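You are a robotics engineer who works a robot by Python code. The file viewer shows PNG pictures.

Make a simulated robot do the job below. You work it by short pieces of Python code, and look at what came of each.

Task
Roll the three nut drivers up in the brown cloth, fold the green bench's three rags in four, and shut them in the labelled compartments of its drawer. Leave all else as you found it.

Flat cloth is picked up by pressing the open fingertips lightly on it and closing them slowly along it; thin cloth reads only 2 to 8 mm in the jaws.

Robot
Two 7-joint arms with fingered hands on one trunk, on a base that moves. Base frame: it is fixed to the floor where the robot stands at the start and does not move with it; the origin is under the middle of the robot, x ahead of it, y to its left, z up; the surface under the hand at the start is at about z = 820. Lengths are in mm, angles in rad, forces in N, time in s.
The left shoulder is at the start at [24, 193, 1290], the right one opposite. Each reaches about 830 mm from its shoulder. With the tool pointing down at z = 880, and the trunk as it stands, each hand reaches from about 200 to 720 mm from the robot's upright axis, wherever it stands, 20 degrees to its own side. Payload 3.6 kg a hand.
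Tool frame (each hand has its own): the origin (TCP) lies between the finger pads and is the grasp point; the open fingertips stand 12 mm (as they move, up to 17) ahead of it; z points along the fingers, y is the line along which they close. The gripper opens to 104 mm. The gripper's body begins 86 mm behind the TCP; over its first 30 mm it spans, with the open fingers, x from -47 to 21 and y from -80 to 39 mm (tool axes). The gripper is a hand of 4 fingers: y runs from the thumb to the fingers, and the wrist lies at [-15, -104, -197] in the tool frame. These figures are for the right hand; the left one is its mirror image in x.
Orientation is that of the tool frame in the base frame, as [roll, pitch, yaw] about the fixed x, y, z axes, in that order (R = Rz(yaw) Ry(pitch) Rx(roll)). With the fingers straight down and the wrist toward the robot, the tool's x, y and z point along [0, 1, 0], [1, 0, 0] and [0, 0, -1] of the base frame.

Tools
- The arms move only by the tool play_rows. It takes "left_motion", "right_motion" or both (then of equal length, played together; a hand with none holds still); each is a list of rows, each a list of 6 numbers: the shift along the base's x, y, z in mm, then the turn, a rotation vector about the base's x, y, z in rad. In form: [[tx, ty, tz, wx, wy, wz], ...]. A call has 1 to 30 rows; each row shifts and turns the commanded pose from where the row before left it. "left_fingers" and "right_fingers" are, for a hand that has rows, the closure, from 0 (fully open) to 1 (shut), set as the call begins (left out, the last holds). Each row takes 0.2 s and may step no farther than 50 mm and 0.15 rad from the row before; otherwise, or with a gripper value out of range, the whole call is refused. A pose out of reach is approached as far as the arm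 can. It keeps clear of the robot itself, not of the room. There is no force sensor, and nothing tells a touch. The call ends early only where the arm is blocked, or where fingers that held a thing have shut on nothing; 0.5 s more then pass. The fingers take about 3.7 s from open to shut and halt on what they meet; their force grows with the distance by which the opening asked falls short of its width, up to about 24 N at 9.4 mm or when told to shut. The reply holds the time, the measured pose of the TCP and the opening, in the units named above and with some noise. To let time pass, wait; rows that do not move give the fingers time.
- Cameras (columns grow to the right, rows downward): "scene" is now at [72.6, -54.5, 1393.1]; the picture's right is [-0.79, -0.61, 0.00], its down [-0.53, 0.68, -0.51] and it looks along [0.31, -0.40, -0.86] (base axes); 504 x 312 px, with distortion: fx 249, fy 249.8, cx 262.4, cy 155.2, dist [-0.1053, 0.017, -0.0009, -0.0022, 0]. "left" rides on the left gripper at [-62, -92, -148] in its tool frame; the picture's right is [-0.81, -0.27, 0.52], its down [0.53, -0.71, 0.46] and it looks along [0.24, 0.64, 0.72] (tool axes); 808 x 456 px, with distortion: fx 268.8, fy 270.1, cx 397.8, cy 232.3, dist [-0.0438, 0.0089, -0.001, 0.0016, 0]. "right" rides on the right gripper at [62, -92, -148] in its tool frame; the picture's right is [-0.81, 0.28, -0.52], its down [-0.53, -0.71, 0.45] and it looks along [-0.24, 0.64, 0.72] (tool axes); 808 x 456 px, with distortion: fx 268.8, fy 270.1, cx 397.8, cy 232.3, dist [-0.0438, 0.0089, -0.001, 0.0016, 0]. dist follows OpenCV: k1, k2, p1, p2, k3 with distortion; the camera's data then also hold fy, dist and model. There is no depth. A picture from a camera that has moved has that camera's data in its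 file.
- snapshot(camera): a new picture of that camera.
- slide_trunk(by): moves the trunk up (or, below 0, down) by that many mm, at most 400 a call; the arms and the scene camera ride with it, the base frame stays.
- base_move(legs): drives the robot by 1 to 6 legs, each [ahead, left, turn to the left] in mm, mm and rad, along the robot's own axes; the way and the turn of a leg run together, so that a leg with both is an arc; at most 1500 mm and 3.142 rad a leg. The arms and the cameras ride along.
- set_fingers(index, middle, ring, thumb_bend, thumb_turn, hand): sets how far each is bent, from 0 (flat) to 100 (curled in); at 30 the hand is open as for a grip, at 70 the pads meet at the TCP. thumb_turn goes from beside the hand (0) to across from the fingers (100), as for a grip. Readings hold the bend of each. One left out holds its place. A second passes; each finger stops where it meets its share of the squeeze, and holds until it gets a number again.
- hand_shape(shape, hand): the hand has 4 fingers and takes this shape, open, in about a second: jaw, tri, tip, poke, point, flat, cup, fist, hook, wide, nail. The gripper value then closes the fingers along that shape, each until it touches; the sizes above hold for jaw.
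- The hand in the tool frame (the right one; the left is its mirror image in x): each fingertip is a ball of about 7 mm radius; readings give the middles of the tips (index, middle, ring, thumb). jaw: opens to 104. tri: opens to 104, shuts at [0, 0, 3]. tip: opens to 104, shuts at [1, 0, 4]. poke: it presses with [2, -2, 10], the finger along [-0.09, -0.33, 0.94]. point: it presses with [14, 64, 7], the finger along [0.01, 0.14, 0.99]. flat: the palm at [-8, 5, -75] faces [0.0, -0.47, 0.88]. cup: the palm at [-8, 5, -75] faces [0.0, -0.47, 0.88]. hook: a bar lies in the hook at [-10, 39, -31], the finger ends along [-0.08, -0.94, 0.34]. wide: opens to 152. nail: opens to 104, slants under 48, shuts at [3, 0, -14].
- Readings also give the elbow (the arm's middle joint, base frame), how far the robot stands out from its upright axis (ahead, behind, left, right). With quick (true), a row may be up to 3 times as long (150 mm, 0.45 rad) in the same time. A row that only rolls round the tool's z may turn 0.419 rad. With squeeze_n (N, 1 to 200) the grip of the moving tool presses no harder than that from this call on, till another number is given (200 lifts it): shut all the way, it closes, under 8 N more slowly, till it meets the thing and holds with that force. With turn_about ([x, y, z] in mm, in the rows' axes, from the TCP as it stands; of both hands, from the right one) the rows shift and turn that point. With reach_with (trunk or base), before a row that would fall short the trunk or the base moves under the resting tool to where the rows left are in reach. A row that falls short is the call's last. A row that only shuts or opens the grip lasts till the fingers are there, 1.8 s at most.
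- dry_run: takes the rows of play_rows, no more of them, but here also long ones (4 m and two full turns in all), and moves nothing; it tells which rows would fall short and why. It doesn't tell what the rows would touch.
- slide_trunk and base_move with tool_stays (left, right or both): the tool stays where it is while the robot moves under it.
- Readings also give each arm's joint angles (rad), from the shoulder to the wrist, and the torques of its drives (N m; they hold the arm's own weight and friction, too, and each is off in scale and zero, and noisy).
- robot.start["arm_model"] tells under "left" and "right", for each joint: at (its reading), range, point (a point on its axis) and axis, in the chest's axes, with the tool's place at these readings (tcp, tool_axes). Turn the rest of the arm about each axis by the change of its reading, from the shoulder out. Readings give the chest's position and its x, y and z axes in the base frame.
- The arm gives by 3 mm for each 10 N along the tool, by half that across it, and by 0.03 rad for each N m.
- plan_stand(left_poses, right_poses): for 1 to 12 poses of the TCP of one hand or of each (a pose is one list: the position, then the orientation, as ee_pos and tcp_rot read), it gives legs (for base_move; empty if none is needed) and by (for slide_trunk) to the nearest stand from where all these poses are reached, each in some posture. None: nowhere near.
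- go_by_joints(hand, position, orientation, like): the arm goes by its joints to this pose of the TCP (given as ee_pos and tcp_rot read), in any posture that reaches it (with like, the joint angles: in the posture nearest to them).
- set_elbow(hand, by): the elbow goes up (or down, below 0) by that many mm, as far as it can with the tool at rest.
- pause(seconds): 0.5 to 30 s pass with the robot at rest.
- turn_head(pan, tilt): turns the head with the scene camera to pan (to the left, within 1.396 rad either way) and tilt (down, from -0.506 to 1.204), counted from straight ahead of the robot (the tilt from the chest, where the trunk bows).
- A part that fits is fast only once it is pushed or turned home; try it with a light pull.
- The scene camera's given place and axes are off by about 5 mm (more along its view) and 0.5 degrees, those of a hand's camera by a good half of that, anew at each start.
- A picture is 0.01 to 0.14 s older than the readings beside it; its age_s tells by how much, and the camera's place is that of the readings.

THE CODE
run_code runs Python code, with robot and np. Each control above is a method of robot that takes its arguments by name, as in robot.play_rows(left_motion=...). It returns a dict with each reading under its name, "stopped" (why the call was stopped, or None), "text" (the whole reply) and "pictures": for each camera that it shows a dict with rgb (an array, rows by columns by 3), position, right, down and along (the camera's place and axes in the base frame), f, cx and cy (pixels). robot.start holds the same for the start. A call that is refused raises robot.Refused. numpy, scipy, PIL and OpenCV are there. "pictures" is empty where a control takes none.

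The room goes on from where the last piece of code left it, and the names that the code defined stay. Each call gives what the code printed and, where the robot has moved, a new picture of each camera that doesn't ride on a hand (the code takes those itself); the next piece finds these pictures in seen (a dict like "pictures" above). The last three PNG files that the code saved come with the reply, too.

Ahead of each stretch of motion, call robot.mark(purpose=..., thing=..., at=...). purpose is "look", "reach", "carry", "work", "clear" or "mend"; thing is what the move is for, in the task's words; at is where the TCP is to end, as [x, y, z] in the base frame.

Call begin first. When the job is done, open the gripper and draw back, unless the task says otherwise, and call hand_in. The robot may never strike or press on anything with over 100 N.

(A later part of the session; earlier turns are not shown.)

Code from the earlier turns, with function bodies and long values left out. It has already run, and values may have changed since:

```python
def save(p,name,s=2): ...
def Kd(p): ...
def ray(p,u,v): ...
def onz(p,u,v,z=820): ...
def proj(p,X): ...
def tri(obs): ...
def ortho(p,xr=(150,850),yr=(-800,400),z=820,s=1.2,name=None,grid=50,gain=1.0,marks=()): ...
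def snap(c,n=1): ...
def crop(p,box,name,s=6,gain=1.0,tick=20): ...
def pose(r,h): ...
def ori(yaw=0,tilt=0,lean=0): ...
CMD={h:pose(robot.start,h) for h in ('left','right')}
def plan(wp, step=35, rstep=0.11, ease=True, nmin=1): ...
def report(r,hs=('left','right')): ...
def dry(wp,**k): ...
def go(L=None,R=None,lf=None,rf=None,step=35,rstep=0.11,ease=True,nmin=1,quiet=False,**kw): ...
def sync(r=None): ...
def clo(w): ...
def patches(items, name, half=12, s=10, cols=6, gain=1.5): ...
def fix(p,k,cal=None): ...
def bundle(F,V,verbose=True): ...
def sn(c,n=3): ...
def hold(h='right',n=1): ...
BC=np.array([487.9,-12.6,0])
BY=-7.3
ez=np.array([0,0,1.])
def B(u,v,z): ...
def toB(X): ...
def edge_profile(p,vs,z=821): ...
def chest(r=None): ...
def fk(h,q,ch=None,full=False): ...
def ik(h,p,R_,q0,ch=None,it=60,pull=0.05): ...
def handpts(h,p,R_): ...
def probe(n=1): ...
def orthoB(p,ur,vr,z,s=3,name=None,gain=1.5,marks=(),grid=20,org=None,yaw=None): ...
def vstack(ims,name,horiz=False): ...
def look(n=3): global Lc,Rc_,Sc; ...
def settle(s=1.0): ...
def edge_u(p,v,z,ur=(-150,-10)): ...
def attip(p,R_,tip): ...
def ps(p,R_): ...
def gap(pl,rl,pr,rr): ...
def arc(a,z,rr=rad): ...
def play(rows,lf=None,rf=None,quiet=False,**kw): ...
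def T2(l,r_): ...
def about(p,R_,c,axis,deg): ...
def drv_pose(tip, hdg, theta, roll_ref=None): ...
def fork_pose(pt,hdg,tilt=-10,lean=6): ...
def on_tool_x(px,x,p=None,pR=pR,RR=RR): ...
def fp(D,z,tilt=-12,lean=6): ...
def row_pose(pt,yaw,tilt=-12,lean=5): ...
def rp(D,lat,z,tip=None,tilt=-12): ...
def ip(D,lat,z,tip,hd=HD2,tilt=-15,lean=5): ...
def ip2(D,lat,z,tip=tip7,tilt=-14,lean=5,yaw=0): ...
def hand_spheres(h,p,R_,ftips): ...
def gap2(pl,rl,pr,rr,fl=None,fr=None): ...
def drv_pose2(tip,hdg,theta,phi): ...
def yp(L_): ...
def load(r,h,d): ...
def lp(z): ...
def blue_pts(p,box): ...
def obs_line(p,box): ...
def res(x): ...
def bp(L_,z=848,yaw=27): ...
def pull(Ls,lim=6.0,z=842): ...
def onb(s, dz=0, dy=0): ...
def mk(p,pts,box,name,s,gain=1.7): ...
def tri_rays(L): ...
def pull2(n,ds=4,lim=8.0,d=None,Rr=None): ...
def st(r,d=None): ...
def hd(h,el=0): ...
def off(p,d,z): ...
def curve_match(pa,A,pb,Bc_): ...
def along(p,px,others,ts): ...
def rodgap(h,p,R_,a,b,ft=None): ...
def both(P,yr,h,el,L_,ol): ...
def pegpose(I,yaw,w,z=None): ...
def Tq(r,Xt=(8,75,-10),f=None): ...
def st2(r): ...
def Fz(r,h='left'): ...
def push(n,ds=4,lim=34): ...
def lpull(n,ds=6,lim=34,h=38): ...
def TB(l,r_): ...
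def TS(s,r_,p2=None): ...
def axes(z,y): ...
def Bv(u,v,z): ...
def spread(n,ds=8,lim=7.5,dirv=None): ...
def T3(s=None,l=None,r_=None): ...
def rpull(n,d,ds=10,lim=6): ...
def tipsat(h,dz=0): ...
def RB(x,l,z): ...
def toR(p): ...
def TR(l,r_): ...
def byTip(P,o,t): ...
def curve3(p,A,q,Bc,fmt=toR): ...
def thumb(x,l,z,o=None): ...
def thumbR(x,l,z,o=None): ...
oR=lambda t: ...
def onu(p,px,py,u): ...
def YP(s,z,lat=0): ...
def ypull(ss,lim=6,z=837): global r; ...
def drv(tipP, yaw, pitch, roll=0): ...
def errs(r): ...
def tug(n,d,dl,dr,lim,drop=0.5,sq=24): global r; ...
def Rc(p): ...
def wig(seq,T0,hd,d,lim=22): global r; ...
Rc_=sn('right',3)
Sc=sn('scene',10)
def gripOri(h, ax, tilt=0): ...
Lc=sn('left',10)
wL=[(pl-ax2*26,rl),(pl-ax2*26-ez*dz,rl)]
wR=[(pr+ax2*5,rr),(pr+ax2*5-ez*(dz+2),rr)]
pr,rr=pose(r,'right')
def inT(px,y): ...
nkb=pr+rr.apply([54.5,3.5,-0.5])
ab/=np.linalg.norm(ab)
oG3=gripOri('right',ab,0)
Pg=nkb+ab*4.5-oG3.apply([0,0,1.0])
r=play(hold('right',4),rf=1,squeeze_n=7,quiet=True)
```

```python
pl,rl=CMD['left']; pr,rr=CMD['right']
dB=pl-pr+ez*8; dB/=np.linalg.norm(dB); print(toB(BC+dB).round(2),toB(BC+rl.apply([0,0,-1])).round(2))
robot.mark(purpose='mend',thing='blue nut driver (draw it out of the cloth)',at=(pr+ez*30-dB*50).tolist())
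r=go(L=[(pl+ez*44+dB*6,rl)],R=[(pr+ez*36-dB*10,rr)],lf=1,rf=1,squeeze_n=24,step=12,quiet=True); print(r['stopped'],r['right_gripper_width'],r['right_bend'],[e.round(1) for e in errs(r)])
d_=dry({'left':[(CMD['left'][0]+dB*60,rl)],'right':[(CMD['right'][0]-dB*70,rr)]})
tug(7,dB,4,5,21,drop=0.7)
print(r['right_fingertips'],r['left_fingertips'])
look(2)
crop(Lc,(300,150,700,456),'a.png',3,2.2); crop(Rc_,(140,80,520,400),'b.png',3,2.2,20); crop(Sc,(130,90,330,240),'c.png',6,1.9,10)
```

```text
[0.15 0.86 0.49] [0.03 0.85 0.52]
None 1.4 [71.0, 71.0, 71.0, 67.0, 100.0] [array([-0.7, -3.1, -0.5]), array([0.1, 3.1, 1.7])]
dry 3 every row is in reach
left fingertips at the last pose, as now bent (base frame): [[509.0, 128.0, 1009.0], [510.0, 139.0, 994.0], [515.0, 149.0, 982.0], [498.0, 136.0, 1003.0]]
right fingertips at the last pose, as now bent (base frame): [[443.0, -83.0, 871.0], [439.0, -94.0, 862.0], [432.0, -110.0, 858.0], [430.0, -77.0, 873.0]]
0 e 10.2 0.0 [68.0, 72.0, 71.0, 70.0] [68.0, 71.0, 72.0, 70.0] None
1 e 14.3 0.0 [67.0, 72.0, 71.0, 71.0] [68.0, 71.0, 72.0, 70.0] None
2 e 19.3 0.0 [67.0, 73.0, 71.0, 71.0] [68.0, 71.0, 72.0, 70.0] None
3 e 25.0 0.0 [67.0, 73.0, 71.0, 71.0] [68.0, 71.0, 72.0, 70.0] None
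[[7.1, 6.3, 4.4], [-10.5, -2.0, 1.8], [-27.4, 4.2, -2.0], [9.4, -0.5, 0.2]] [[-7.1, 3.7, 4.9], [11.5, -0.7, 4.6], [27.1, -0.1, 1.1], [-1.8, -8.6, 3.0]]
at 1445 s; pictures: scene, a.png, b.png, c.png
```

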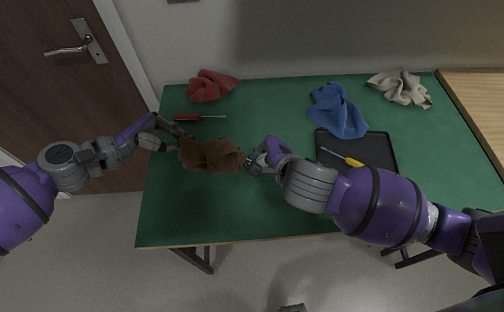

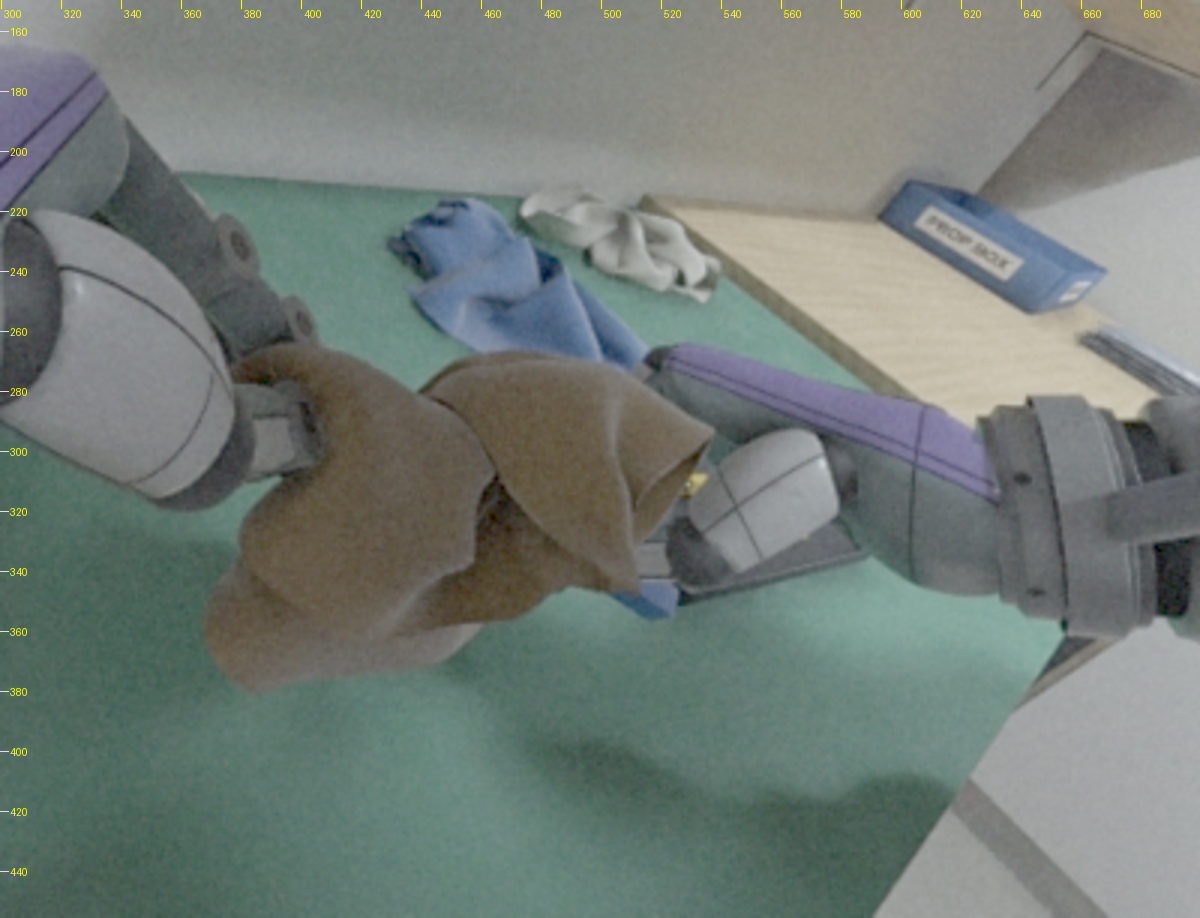

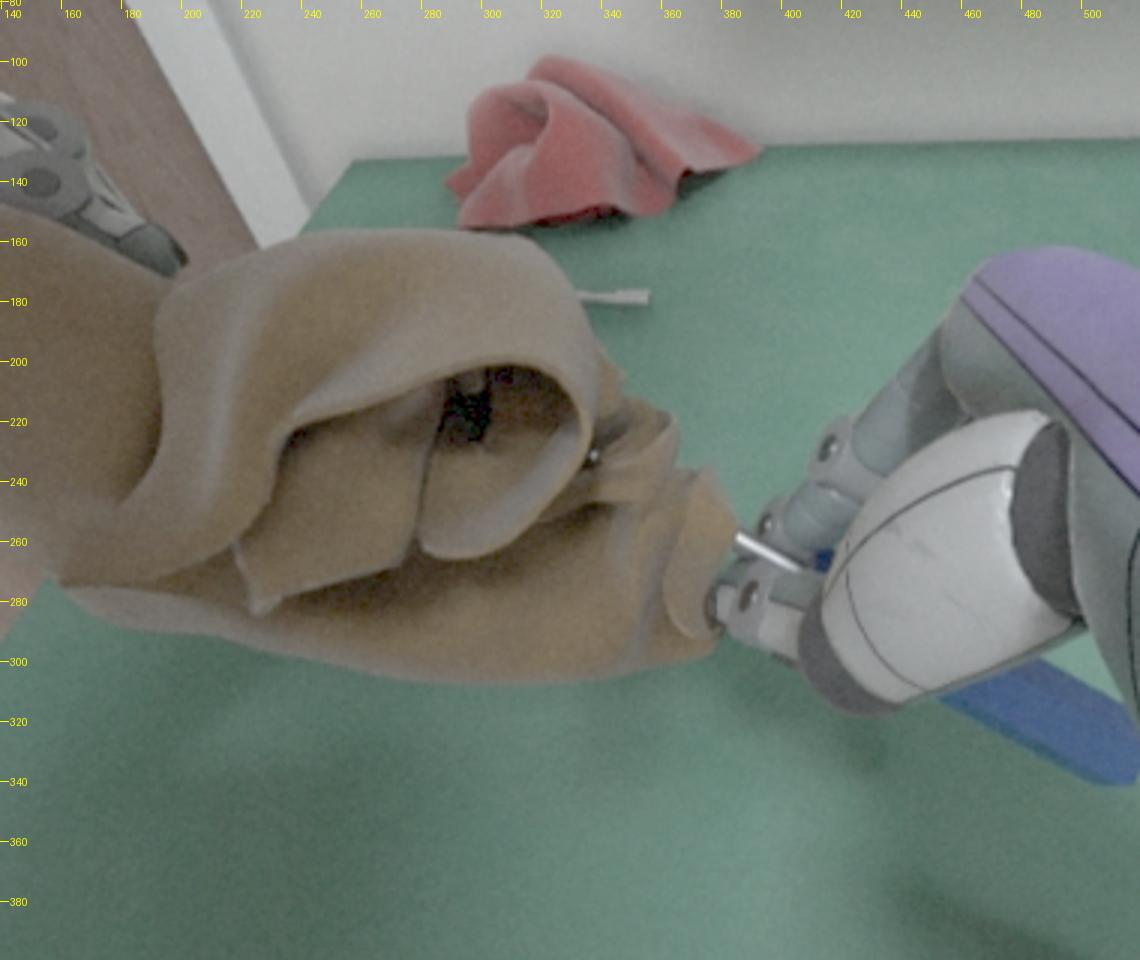

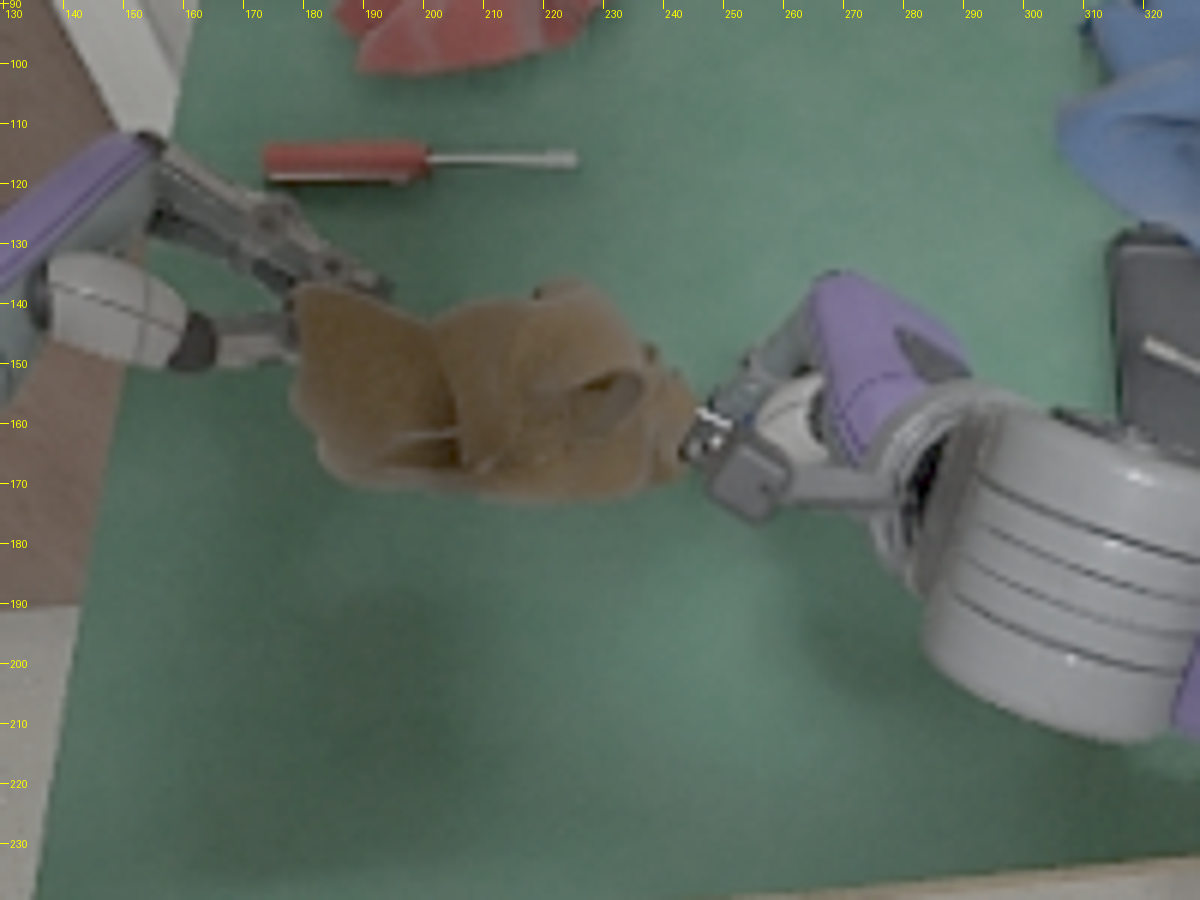

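```python
def tug2(n,d,dl,dr,lim,drop=0.75):
    global r
    top=0
    for i in range(n):
        r=go(L=[(CMD['left'][0]+d*dl,CMD['left'][1])],R=[(CMD['right'][0]-d*dr,CMD['right'][1])],step=8,quiet=True)
        eL,eR=errs(r); e=-(Bv(*(eL-eR))@d); tx=r['right_fingertips'][3][0]
        print(i,'e',round(e,1),'thumb',r['right_fingertips'][3],'idx',r['right_fingertips'][0],r['left_bend'][:4],r['right_joint torques'][5],r['stopped'])
        if r['stopped'] or e>lim or (top>4 and e<top*drop) or tx>14: break
        top=max(top,e)
tug2(6,dB,2.5,2.5,37)
look(2)
crop(Lc,(300,150,700,456),'a.png',3,2.2); crop(Rc_,(140,80,520,400),'b.png',3,2.2,20)
```

```text
0 e 28.3 thumb [10.7, -0.6, -1.0] idx [7.1, 6.3, 4.4] [67.0, 71.0, 72.0, 70.0] -5.28 None
1 e 27.6 thumb [10.7, -0.6, -1.0] idx [7.1, 6.3, 4.4] [67.0, 71.0, 72.0, 70.0] -5.04 None
2 e 27.5 thumb [10.7, -1.0, -0.3] idx [7.1, 6.3, 4.4] [67.0, 71.0, 72.0, 70.0] -5.16 None
3 e 30.1 thumb [11.9, -0.2, -0.6] idx [7.1, 6.3, 4.4] [67.0, 71.0, 72.0, 70.0] -5.68 None
4 e 27.5 thumb [11.9, -0.2, -0.6] idx [7.1, 6.3, 4.4] [66.0, 71.0, 72.0, 71.0] -5.33 None
5 e 31.0 thumb [13.0, -0.8, -0.5] idx [7.1, 6.3, 4.4] [66.0, 71.0, 72.0, 71.0] -6.18 None
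at 1453 s; pictures: scene, a.png, b.png
```

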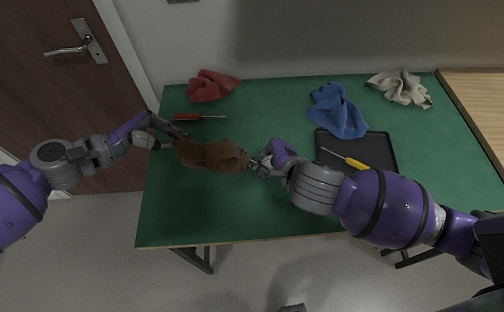

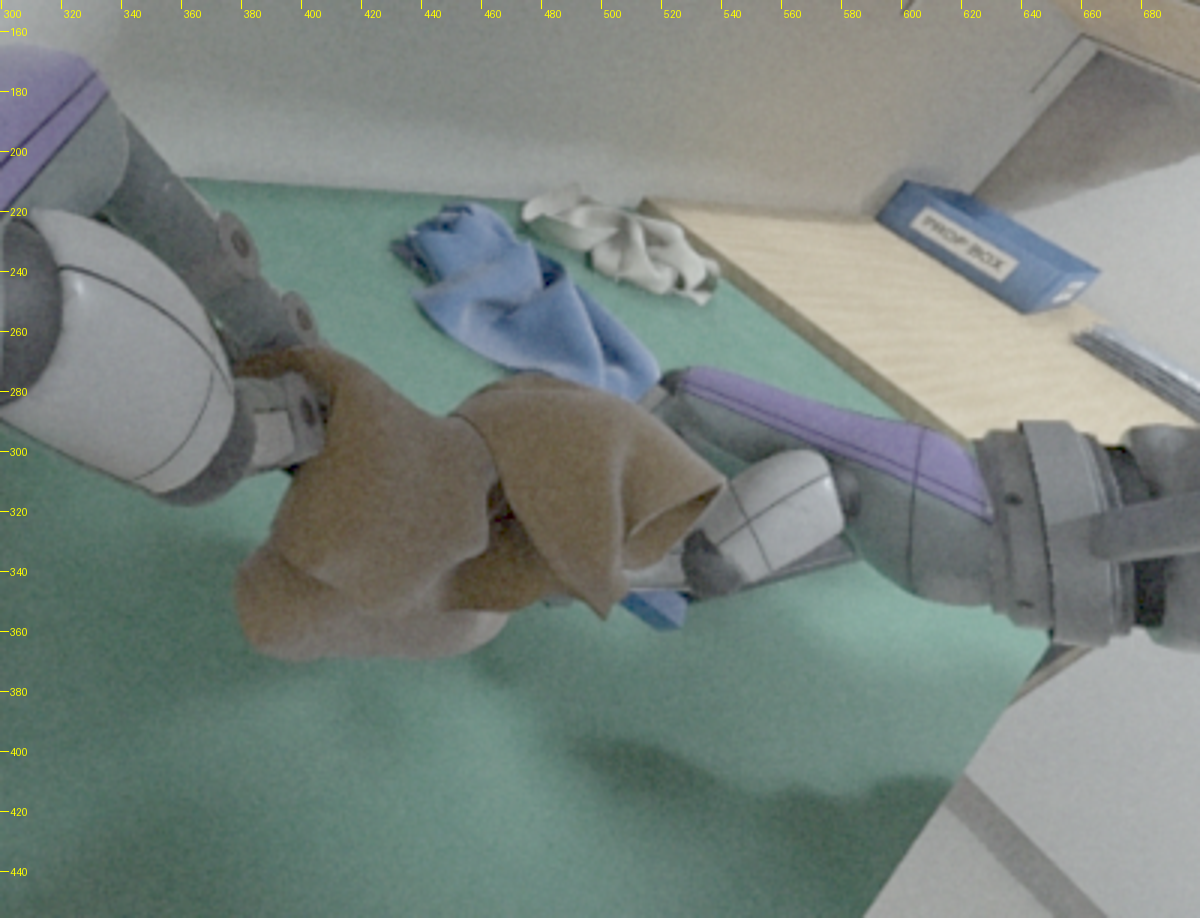

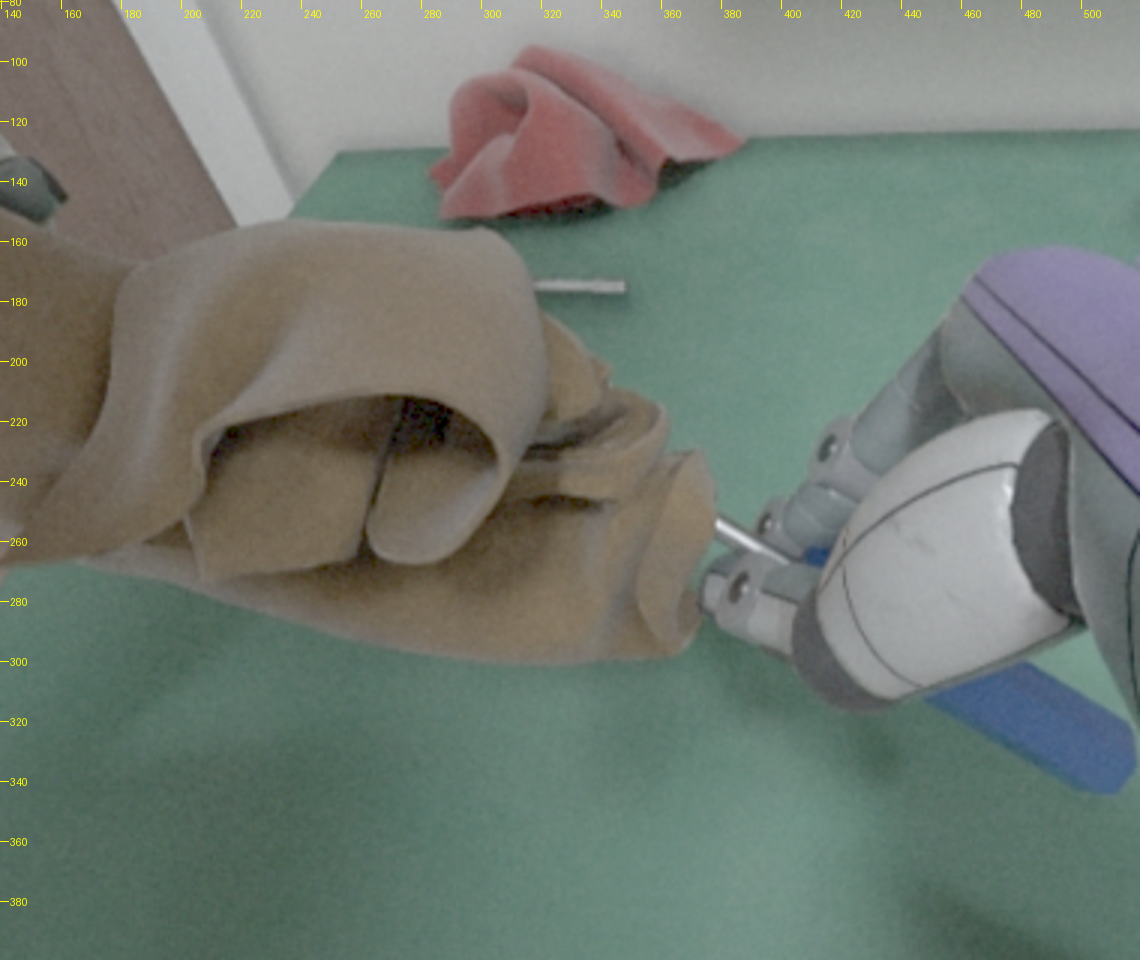

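```python
def tug2(n,d,dl,dr,lim,drop=0.7):
    global r
    top=0
    for i in range(n):
        r=go(L=[(CMD['left'][0]+d*dl,CMD['left'][1])],R=[(CMD['right'][0]-d*dr,CMD['right'][1])],step=8,quiet=True)
        eL,eR=errs(r); e=-(Bv(*(eL-eR))@d); tx=r['right_fingertips'][3][0]
        print(i,'e',round(e,1),'thumb',r['right_fingertips'][3],'idx',r['right_fingertips'][0],r['left_bend'][:4],r['right_joint torques'][5],r['stopped'])
        if r['stopped'] or e>lim or (top>4 and e<top*drop) or tx>16: break
        top=max(top,e)
tug2(6,dB,2.5,2.5,38)
look(2)
crop(Lc,(300,150,700,456),'a.png',3,2.2); crop(Rc_,(100,80,520,400),'b.png',3,2.2,20)
```

```text
0 e 28.5 thumb [13.0, -0.8, -0.5] idx [7.1, 6.3, 4.4] [66.0, 71.0, 72.0, 71.0] -5.3 None
1 e 28.8 thumb [13.0, -0.8, -0.5] idx [7.1, 6.3, 4.4] [66.0, 71.0, 72.0, 71.0] -5.42 None
2 e 28.5 thumb [13.0, -0.8, -0.5] idx [7.1, 6.3, 4.4] [66.0, 71.0, 72.0, 71.0] -5.18 None
3 e 27.7 thumb [13.0, -0.8, -0.5] idx [7.1, 6.3, 4.4] [66.0, 71.0, 72.0, 72.0] -5.31 None
4 e 31.0 thumb [13.0, -0.8, -0.5] idx [7.1, 6.3, 4.4] [66.0, 71.0, 72.0, 71.0] -6.06 None
5 e 24.1 thumb [12.3, 0.4, 0.3] idx [7.1, 6.3, 4.4] [67.0, 72.0, 72.0, 72.0] -4.23 None
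at 1458 s; pictures: scene, a.png, b.png
```

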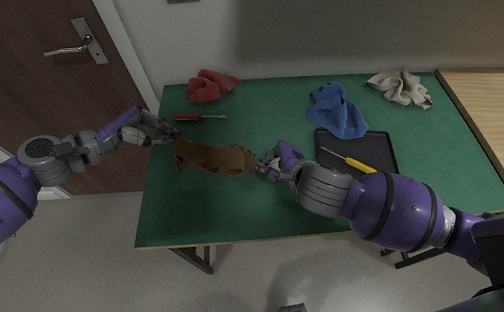

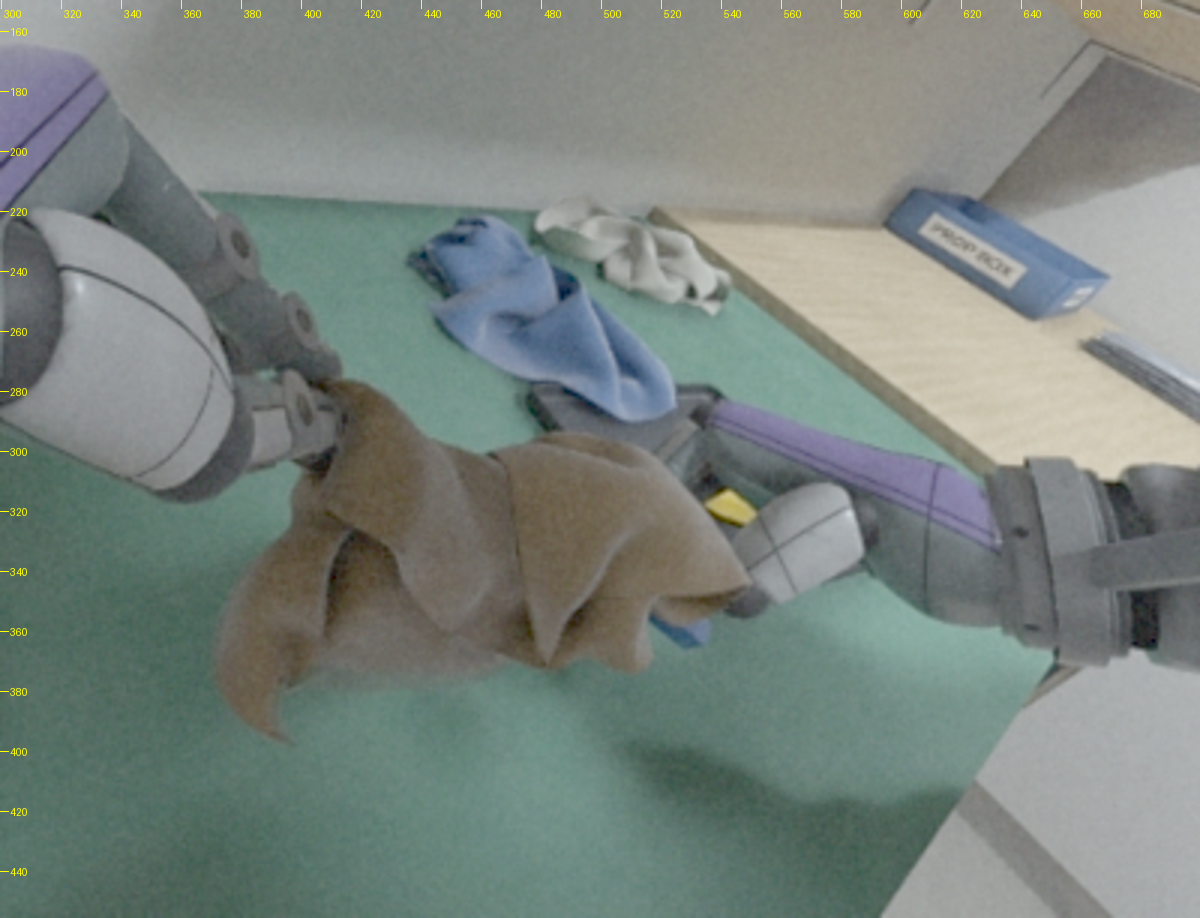

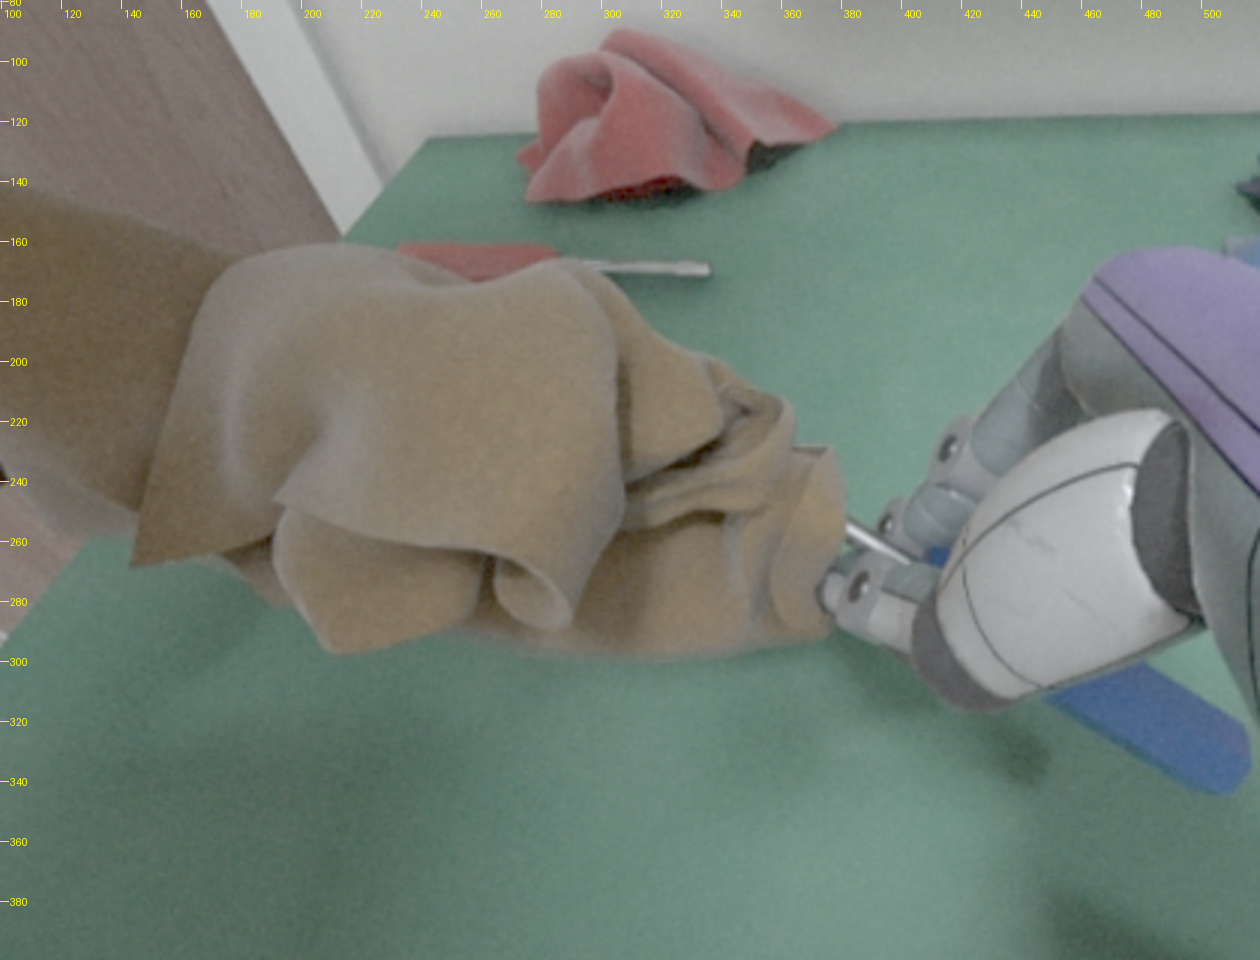

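```python
pl,rl=CMD['left']; pr,rr=CMD['right']; print(toB(pl).round(),toB(pr).round())
oG4=gripOri('right',Bv(0.2,0.98,-0.0),-5); PR=B(-30,-45,985)
wL=[(pl-dB*35,rl),(B(0,100,985),rl)]; wR=[(pr+dB*35,rr),(PR,oG4)]
print([gap2(*a,*b) for a,b in zip(wL,wR)],np.linalg.norm(wL[0][0]-wR[0][0]),np.linalg.norm(wL[1][0]-wR[1][0]))
d_=dry({'left':wL,'right':wR})
if 'every row' in d_['text']:
    robot.mark(purpose='mend',thing='brown cloth (let it hang from the blue nut driver)',at=PR.tolist())
    r=go(L=wL,R=wR,step=[12,20],quiet=True); print(r['stopped'],[e.round(1) for e in errs(r)],r['right_bend'],r['right_fingertips'])
    r=play(hold('left',1),lf=clo(50),quiet=True); print(r['stopped'])
    r=go(L=[(B(10,150,965),ori(BY-15,-15,-65))],step=20,quiet=True); print(r['stopped'])
    look(4)
    crop(Lc,(350,150,750,456),'a.png',3,2.2); crop(Rc_,(140,120,520,456),'b.png',3,2.2,20); crop(Sc,(130,70,330,220),'c.png',6,1.9,10)
```

```text
[ -3. 139. 997.] [-38. -64. 881.]
[(np.float64(134.9), 0, 33), (np.float64(113.1), 0, 33)] 166.2840298079712 148.0709289496085
dry 8 every row is in reach
left fingertips at the last pose, as now bent (base frame): [[503.0, 77.0, 991.0], [502.0, 89.0, 974.0], [508.0, 99.0, 963.0], [494.0, 85.0, 985.0]]
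right fingertips at the last pose, as now bent (base frame): [[462.0, -48.0, 981.0], [447.0, -62.0, 984.0], [448.0, -80.0, 988.0], [457.0, -40.0, 985.0]]
None [array([-0.2, -0. ,  1.1]), array([-0.1,  0.8,  0.2])] [65.0, 74.0, 72.0, 75.0, 99.0] [[7.6, 7.2, 6.3], [-11.2, -7.1, -0.4], [-26.4, 1.5, -2.5], [8.2, -0.2, 1.4]]
None
None
at 1467 s; pictures: scene, a.png, b.png, c.png
```

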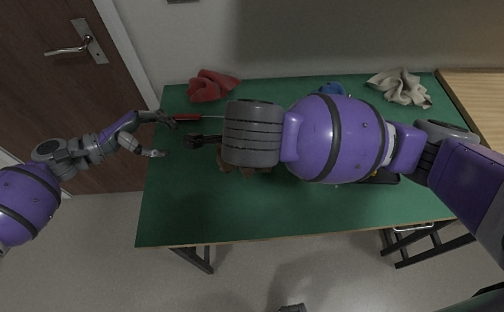

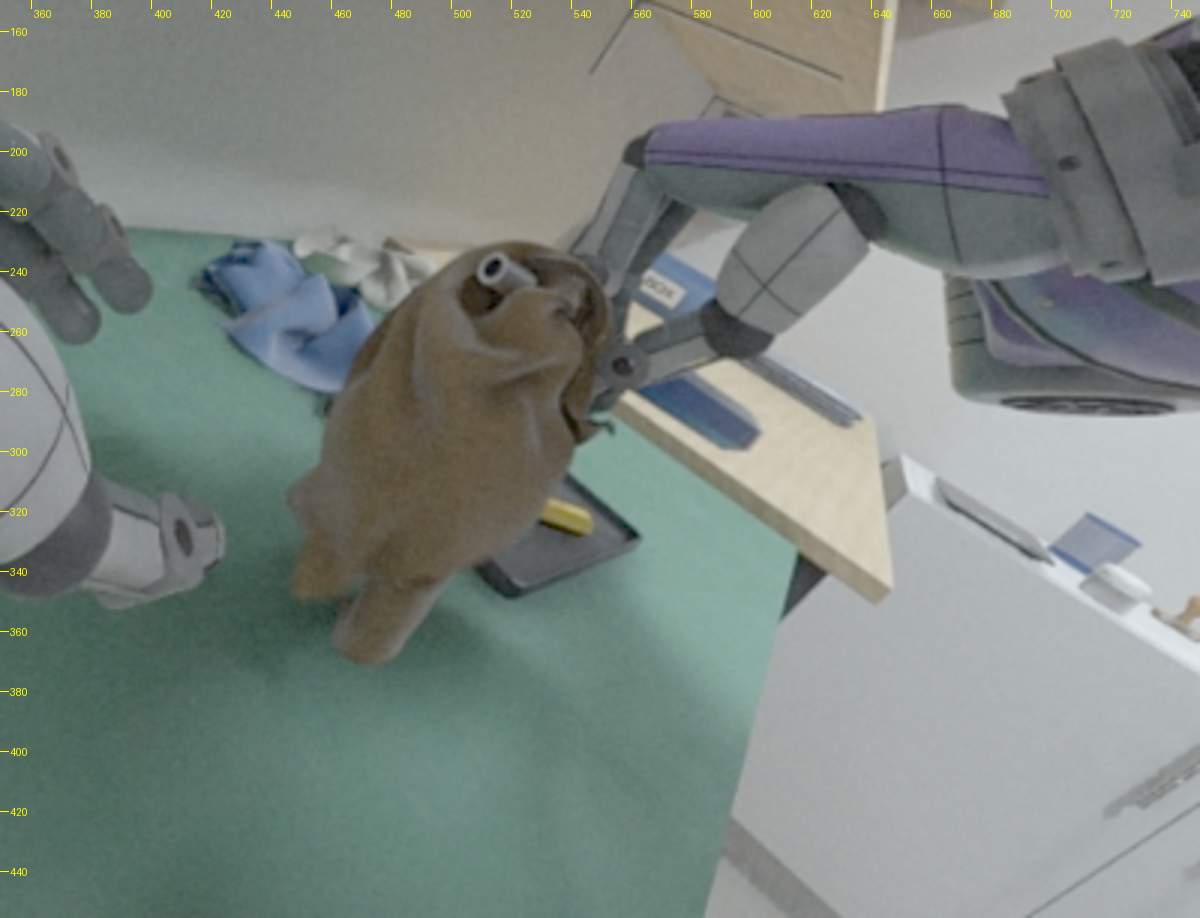

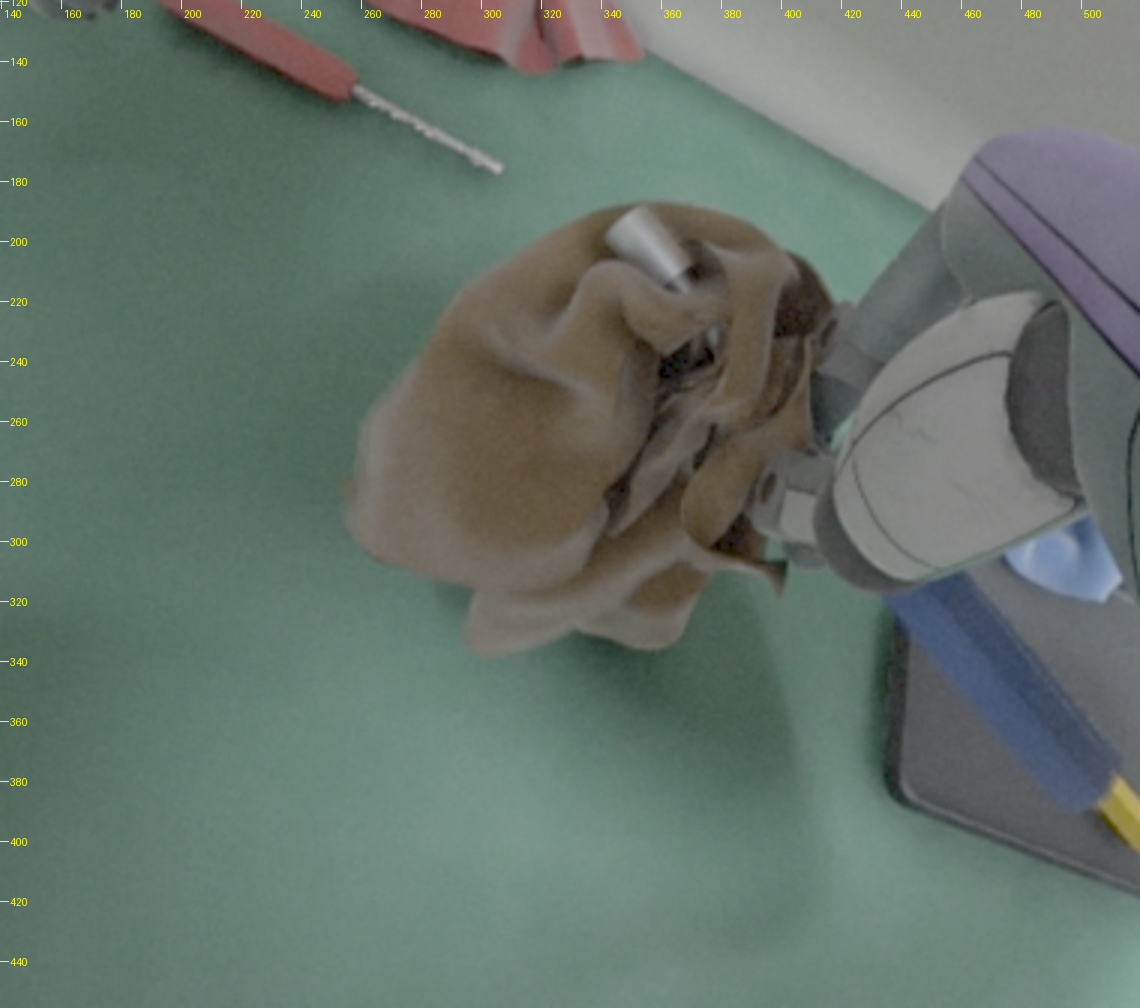

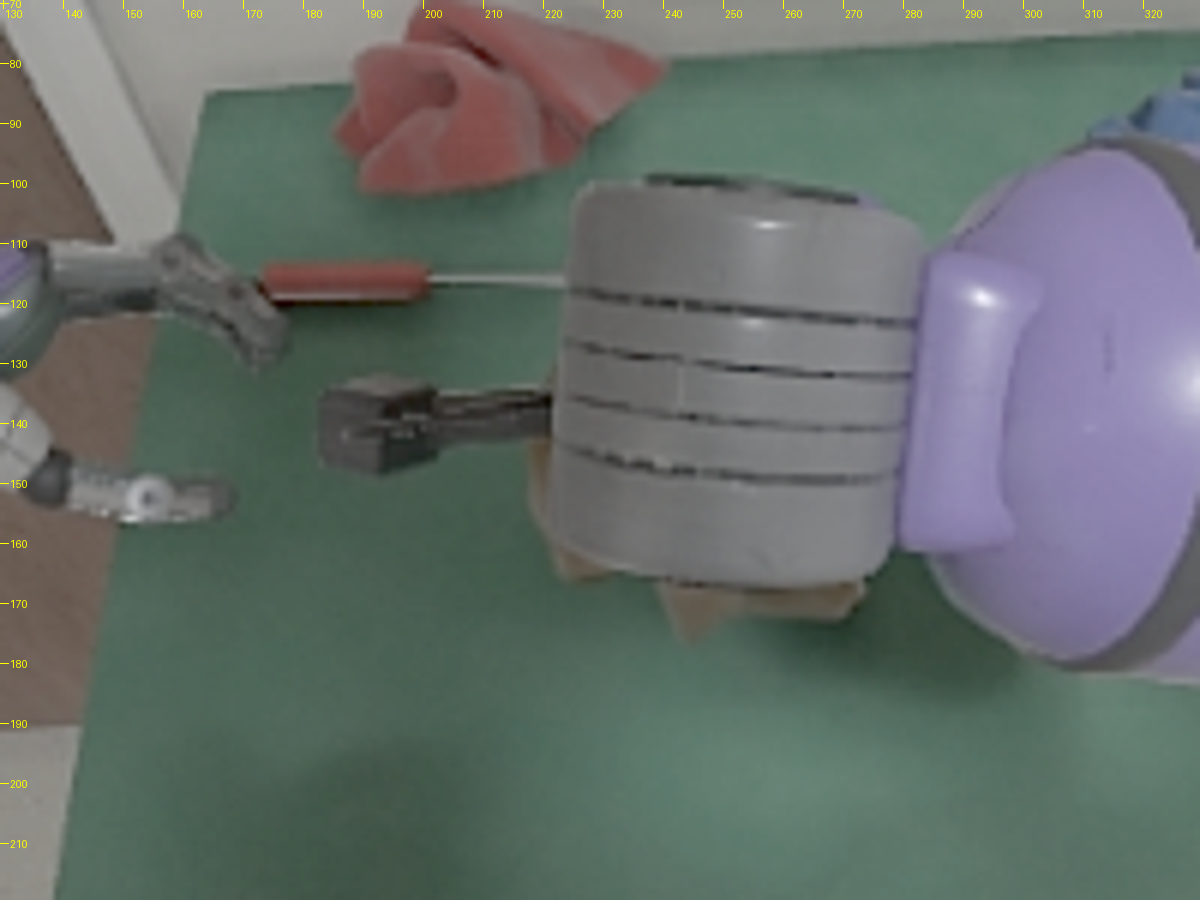

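```python
Rc_=sn('right',12); Lc=sn('left',12)
crop(Rc_,(245,175,430,345),'b.png',7,2.4,10); crop(Lc,(435,220,580,380),'a.png',8,2.6,10)
print('corner',T3(None,(554,292),(400,315)),'tip',T3(None,(513.5,239.5),(348,194)),'bottom',T3(None,(473,368),(360,333)))
```

```text
corner (array([-48., -51., 978.]), array([0.9, 0.9]), 210) tip (array([1.000e+00, 1.200e+01, 1.011e+03]), array([1.6, 1.6]), 146) bottom (array([-16., -94., 806.]), array([10.4, 10.4]), 292)
at 1468 s; pictures: b.png, a.png
```

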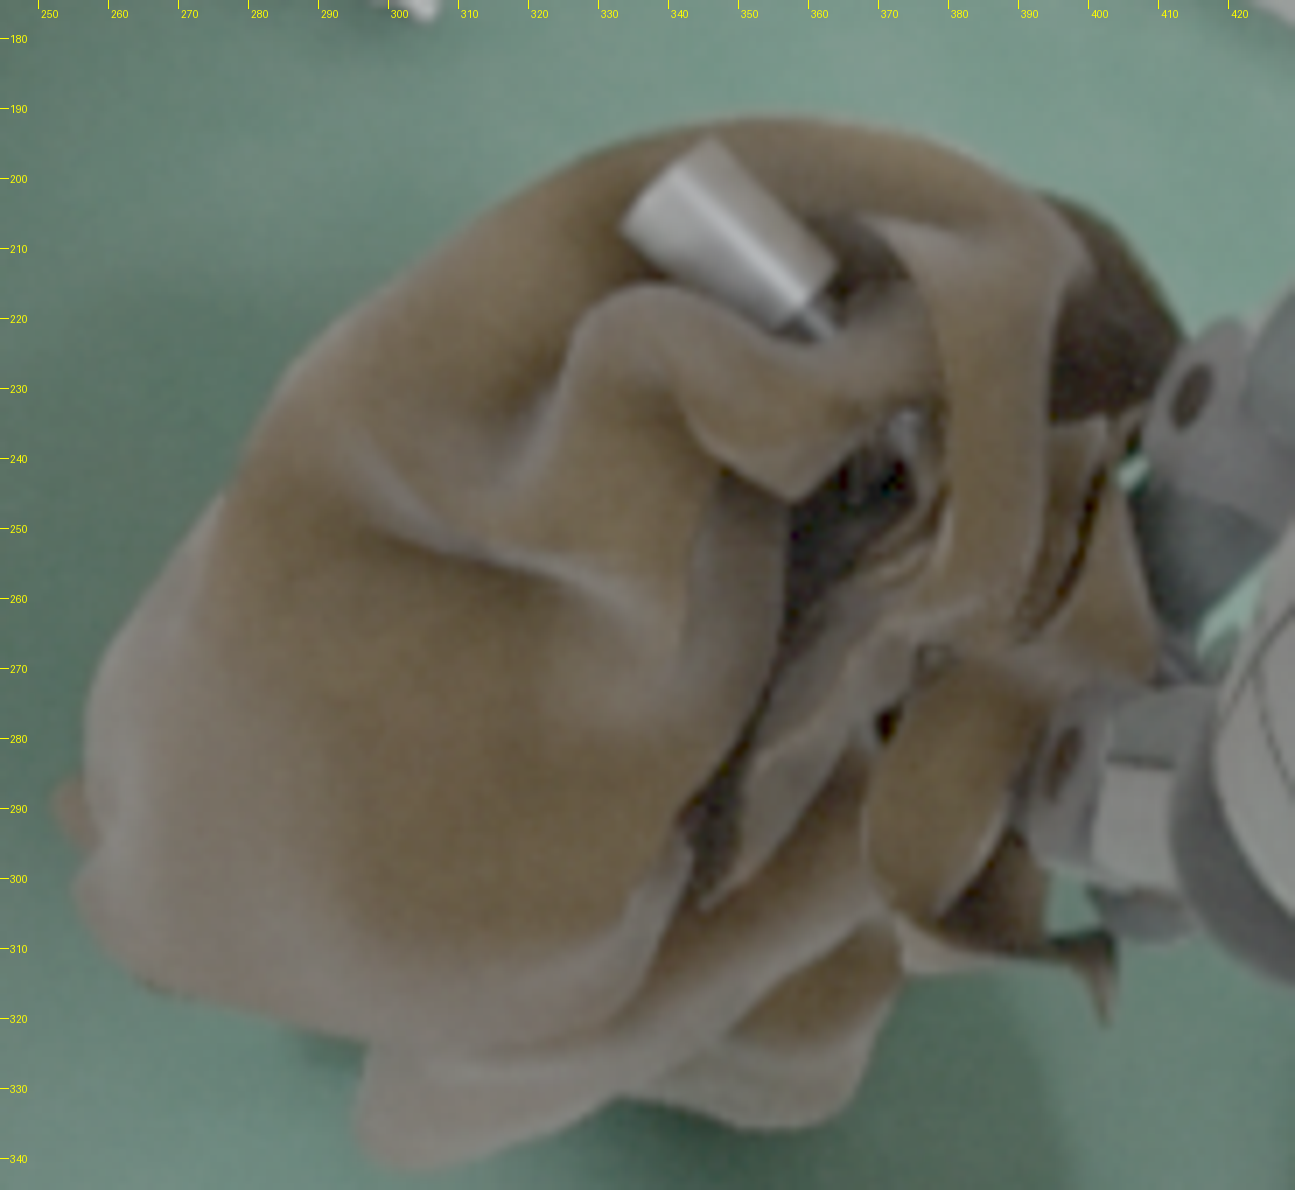

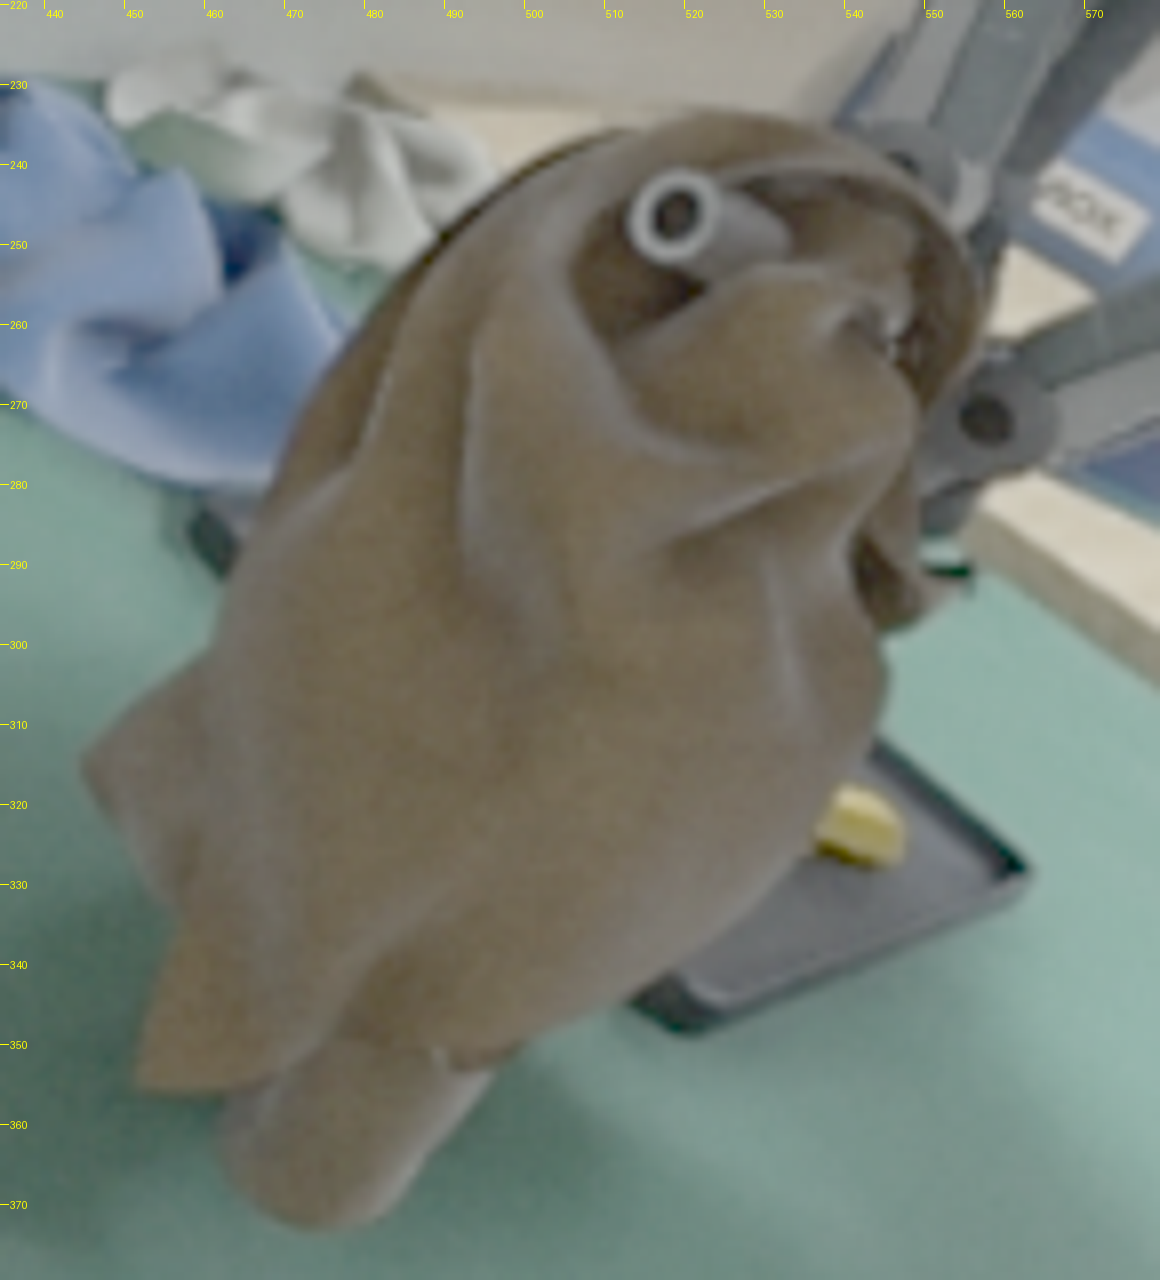

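```python
outl=[(275,250),(258,275),(252,290),(256,305),(268,316),(296,324),(296,334),(304,341),(330,332),(355,336),(368,328),(373,313)]
_=curve3(Lc,[(445,315),(452,355),(463,363),(475,372),(495,353),(520,343),(544,305)],Rc_,outl,fmt=toB)
print(toB(CMD['left'][0]).round(),toB(CMD['right'][0]).round())
crop(Sc,(200,120,300,190),'c.png',10,1.9,10)
for px in [(223,166),(245,176),(272,172)]:
    print(px,[ (toB(onz(Sc,*px,z)).round(),proj(Lc,onz(Sc,*px,z)).round(),proj(Rc_,onz(Sc,*px,z)).round()) for z in (870,900,930)])
```

```text
(445, 315) []
(452, 355) [(array([-22.,  41., 884.]), array([253., 288.])), (array([  18., -122.,  768.]), array([366., 329.]))]
(463, 363) [(array([-34.,  34., 883.]), array([256., 303.])), (array([-15., -65., 814.]), array([337., 333.]))]
(475, 372) [(array([-41., -14., 854.]), array([298., 336.])), (array([-39., -27., 845.]), array([309., 339.]))]
(495, 353) [(array([-50.,  26., 914.]), array([264., 312.])), (array([-50.,  22., 911.]), array([269., 316.])), (array([-50.,  21., 911.]), array([270., 316.])), (array([-50.,  21., 910.]), array([271., 317.])), (array([-49.,  19., 910.]), array([273., 317.])), (array([-49.,  18., 909.]), array([274., 318.])), (array([-49.,  18., 909.]), array([275., 318.])), (array([-49.,  16., 908.]), array([276., 318.])), (array([-49.,  15., 908.]), array([277., 319.])), (array([-49.,  14., 907.]), array([278., 319.])), (array([-49.,  13., 906.]), array([280., 320.])), (array([-48.,  12., 906.]), array([281., 320.])), (array([-48.,  11., 905.]), array([282., 320.])), (array([-48.,  10., 904.]), array([284., 321.])), (array([-48.,   9., 904.]), array([285., 321.])), (array([-48.,   8., 904.]), array([286., 321.])), (array([-48.,   6., 903.]), array([288., 322.])), (array([-47.,   5., 902.]), array([289., 322.])),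 (array([-47.,   5., 902.]), array([290., 322.])), (array([-47.,   3., 901.]), array([292., 323.])), (array([-47.,   2., 900.]), array([293., 323.])), (array([-47.,   1., 900.]), array([294., 323.])), (array([-47.,   0., 899.]), array([295., 324.])), (array([-43., -30., 882.]), array([324., 334.]))]
(520, 343) [(array([-60.,  25., 939.]), array([268., 316.])), (array([-60.,  24., 939.]), array([269., 316.])), (array([-60.,  24., 939.]), array([270., 316.])), (array([-60.,  22., 938.]), array([272., 317.])), (array([-60.,  22., 938.]), array([273., 317.])), (array([-60.,  21., 938.]), array([274., 318.])), (array([-60.,  20., 937.]), array([276., 318.])), (array([-60.,  19., 937.]), array([276., 318.])), (array([-60.,  18., 936.]), array([277., 319.])), (array([-59.,  18., 936.]), array([278., 319.])), (array([-59.,  16., 935.]), array([280., 320.])), (array([-59.,  16., 935.]), array([281., 320.])), (array([-59.,  15., 935.]), array([282., 320.])), (array([-59.,  14., 934.]), array([284., 321.])), (array([-59.,  13., 934.]), array([285., 321.])), (array([-59.,  12., 934.]), array([286., 321.])), (array([-59.,  11., 933.]), array([288., 322.])), (array([-59.,  10., 933.]), array([289., 322.])), (array([-59.,   9., 932.]), array([290., 322.])), (array([-58.,   9., 932.]), array([291., 323.])), (array([-58.,   7., 931.]), array([293., 323.])), (array([-58.,   6., 931.]), array([294., 323.])), (array([-58.,   6., 931.]), array([295., 324.])), (array([-59.,   4., 930.]), array([296., 327.])), (array([-57., -17., 920.]), array([320., 335.]))]
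(544, 305) [(array([-57.,  40., 986.]), array([259., 274.])), (array([-58.,  40., 986.]), array([258., 275.])), (array([-49., -37., 963.]), array([372., 316.]))]
[ 10. 150. 965.] [-30. -45. 985.]
(223, 166) [(array([-14.,  40., 870.]), array([440., 357.]), array([255., 286.])), (array([-32.,  35., 900.]), array([469., 350.]), array([258., 293.])), (array([-50.,  31., 930.]), array([502., 342.]), array([262., 303.]))]
(245, 176) [(array([-45., -14., 870.]), array([485., 366.]), array([302., 336.])), (array([-61., -15., 900.]), array([512., 359.]), array([308., 347.])), (array([-78., -17., 930.]), array([543., 352.]), array([317., 362.]))]
(272, 172) [(array([-39., -79., 870.]), array([503., 347.]), array([366., 346.])), (array([-55., -77., 900.]), array([526., 341.]), array([377., 356.])), (array([-72., -75., 930.]), array([552., 334.]), array([391., 370.]))]
at 1468 s; pictures: c.png
```

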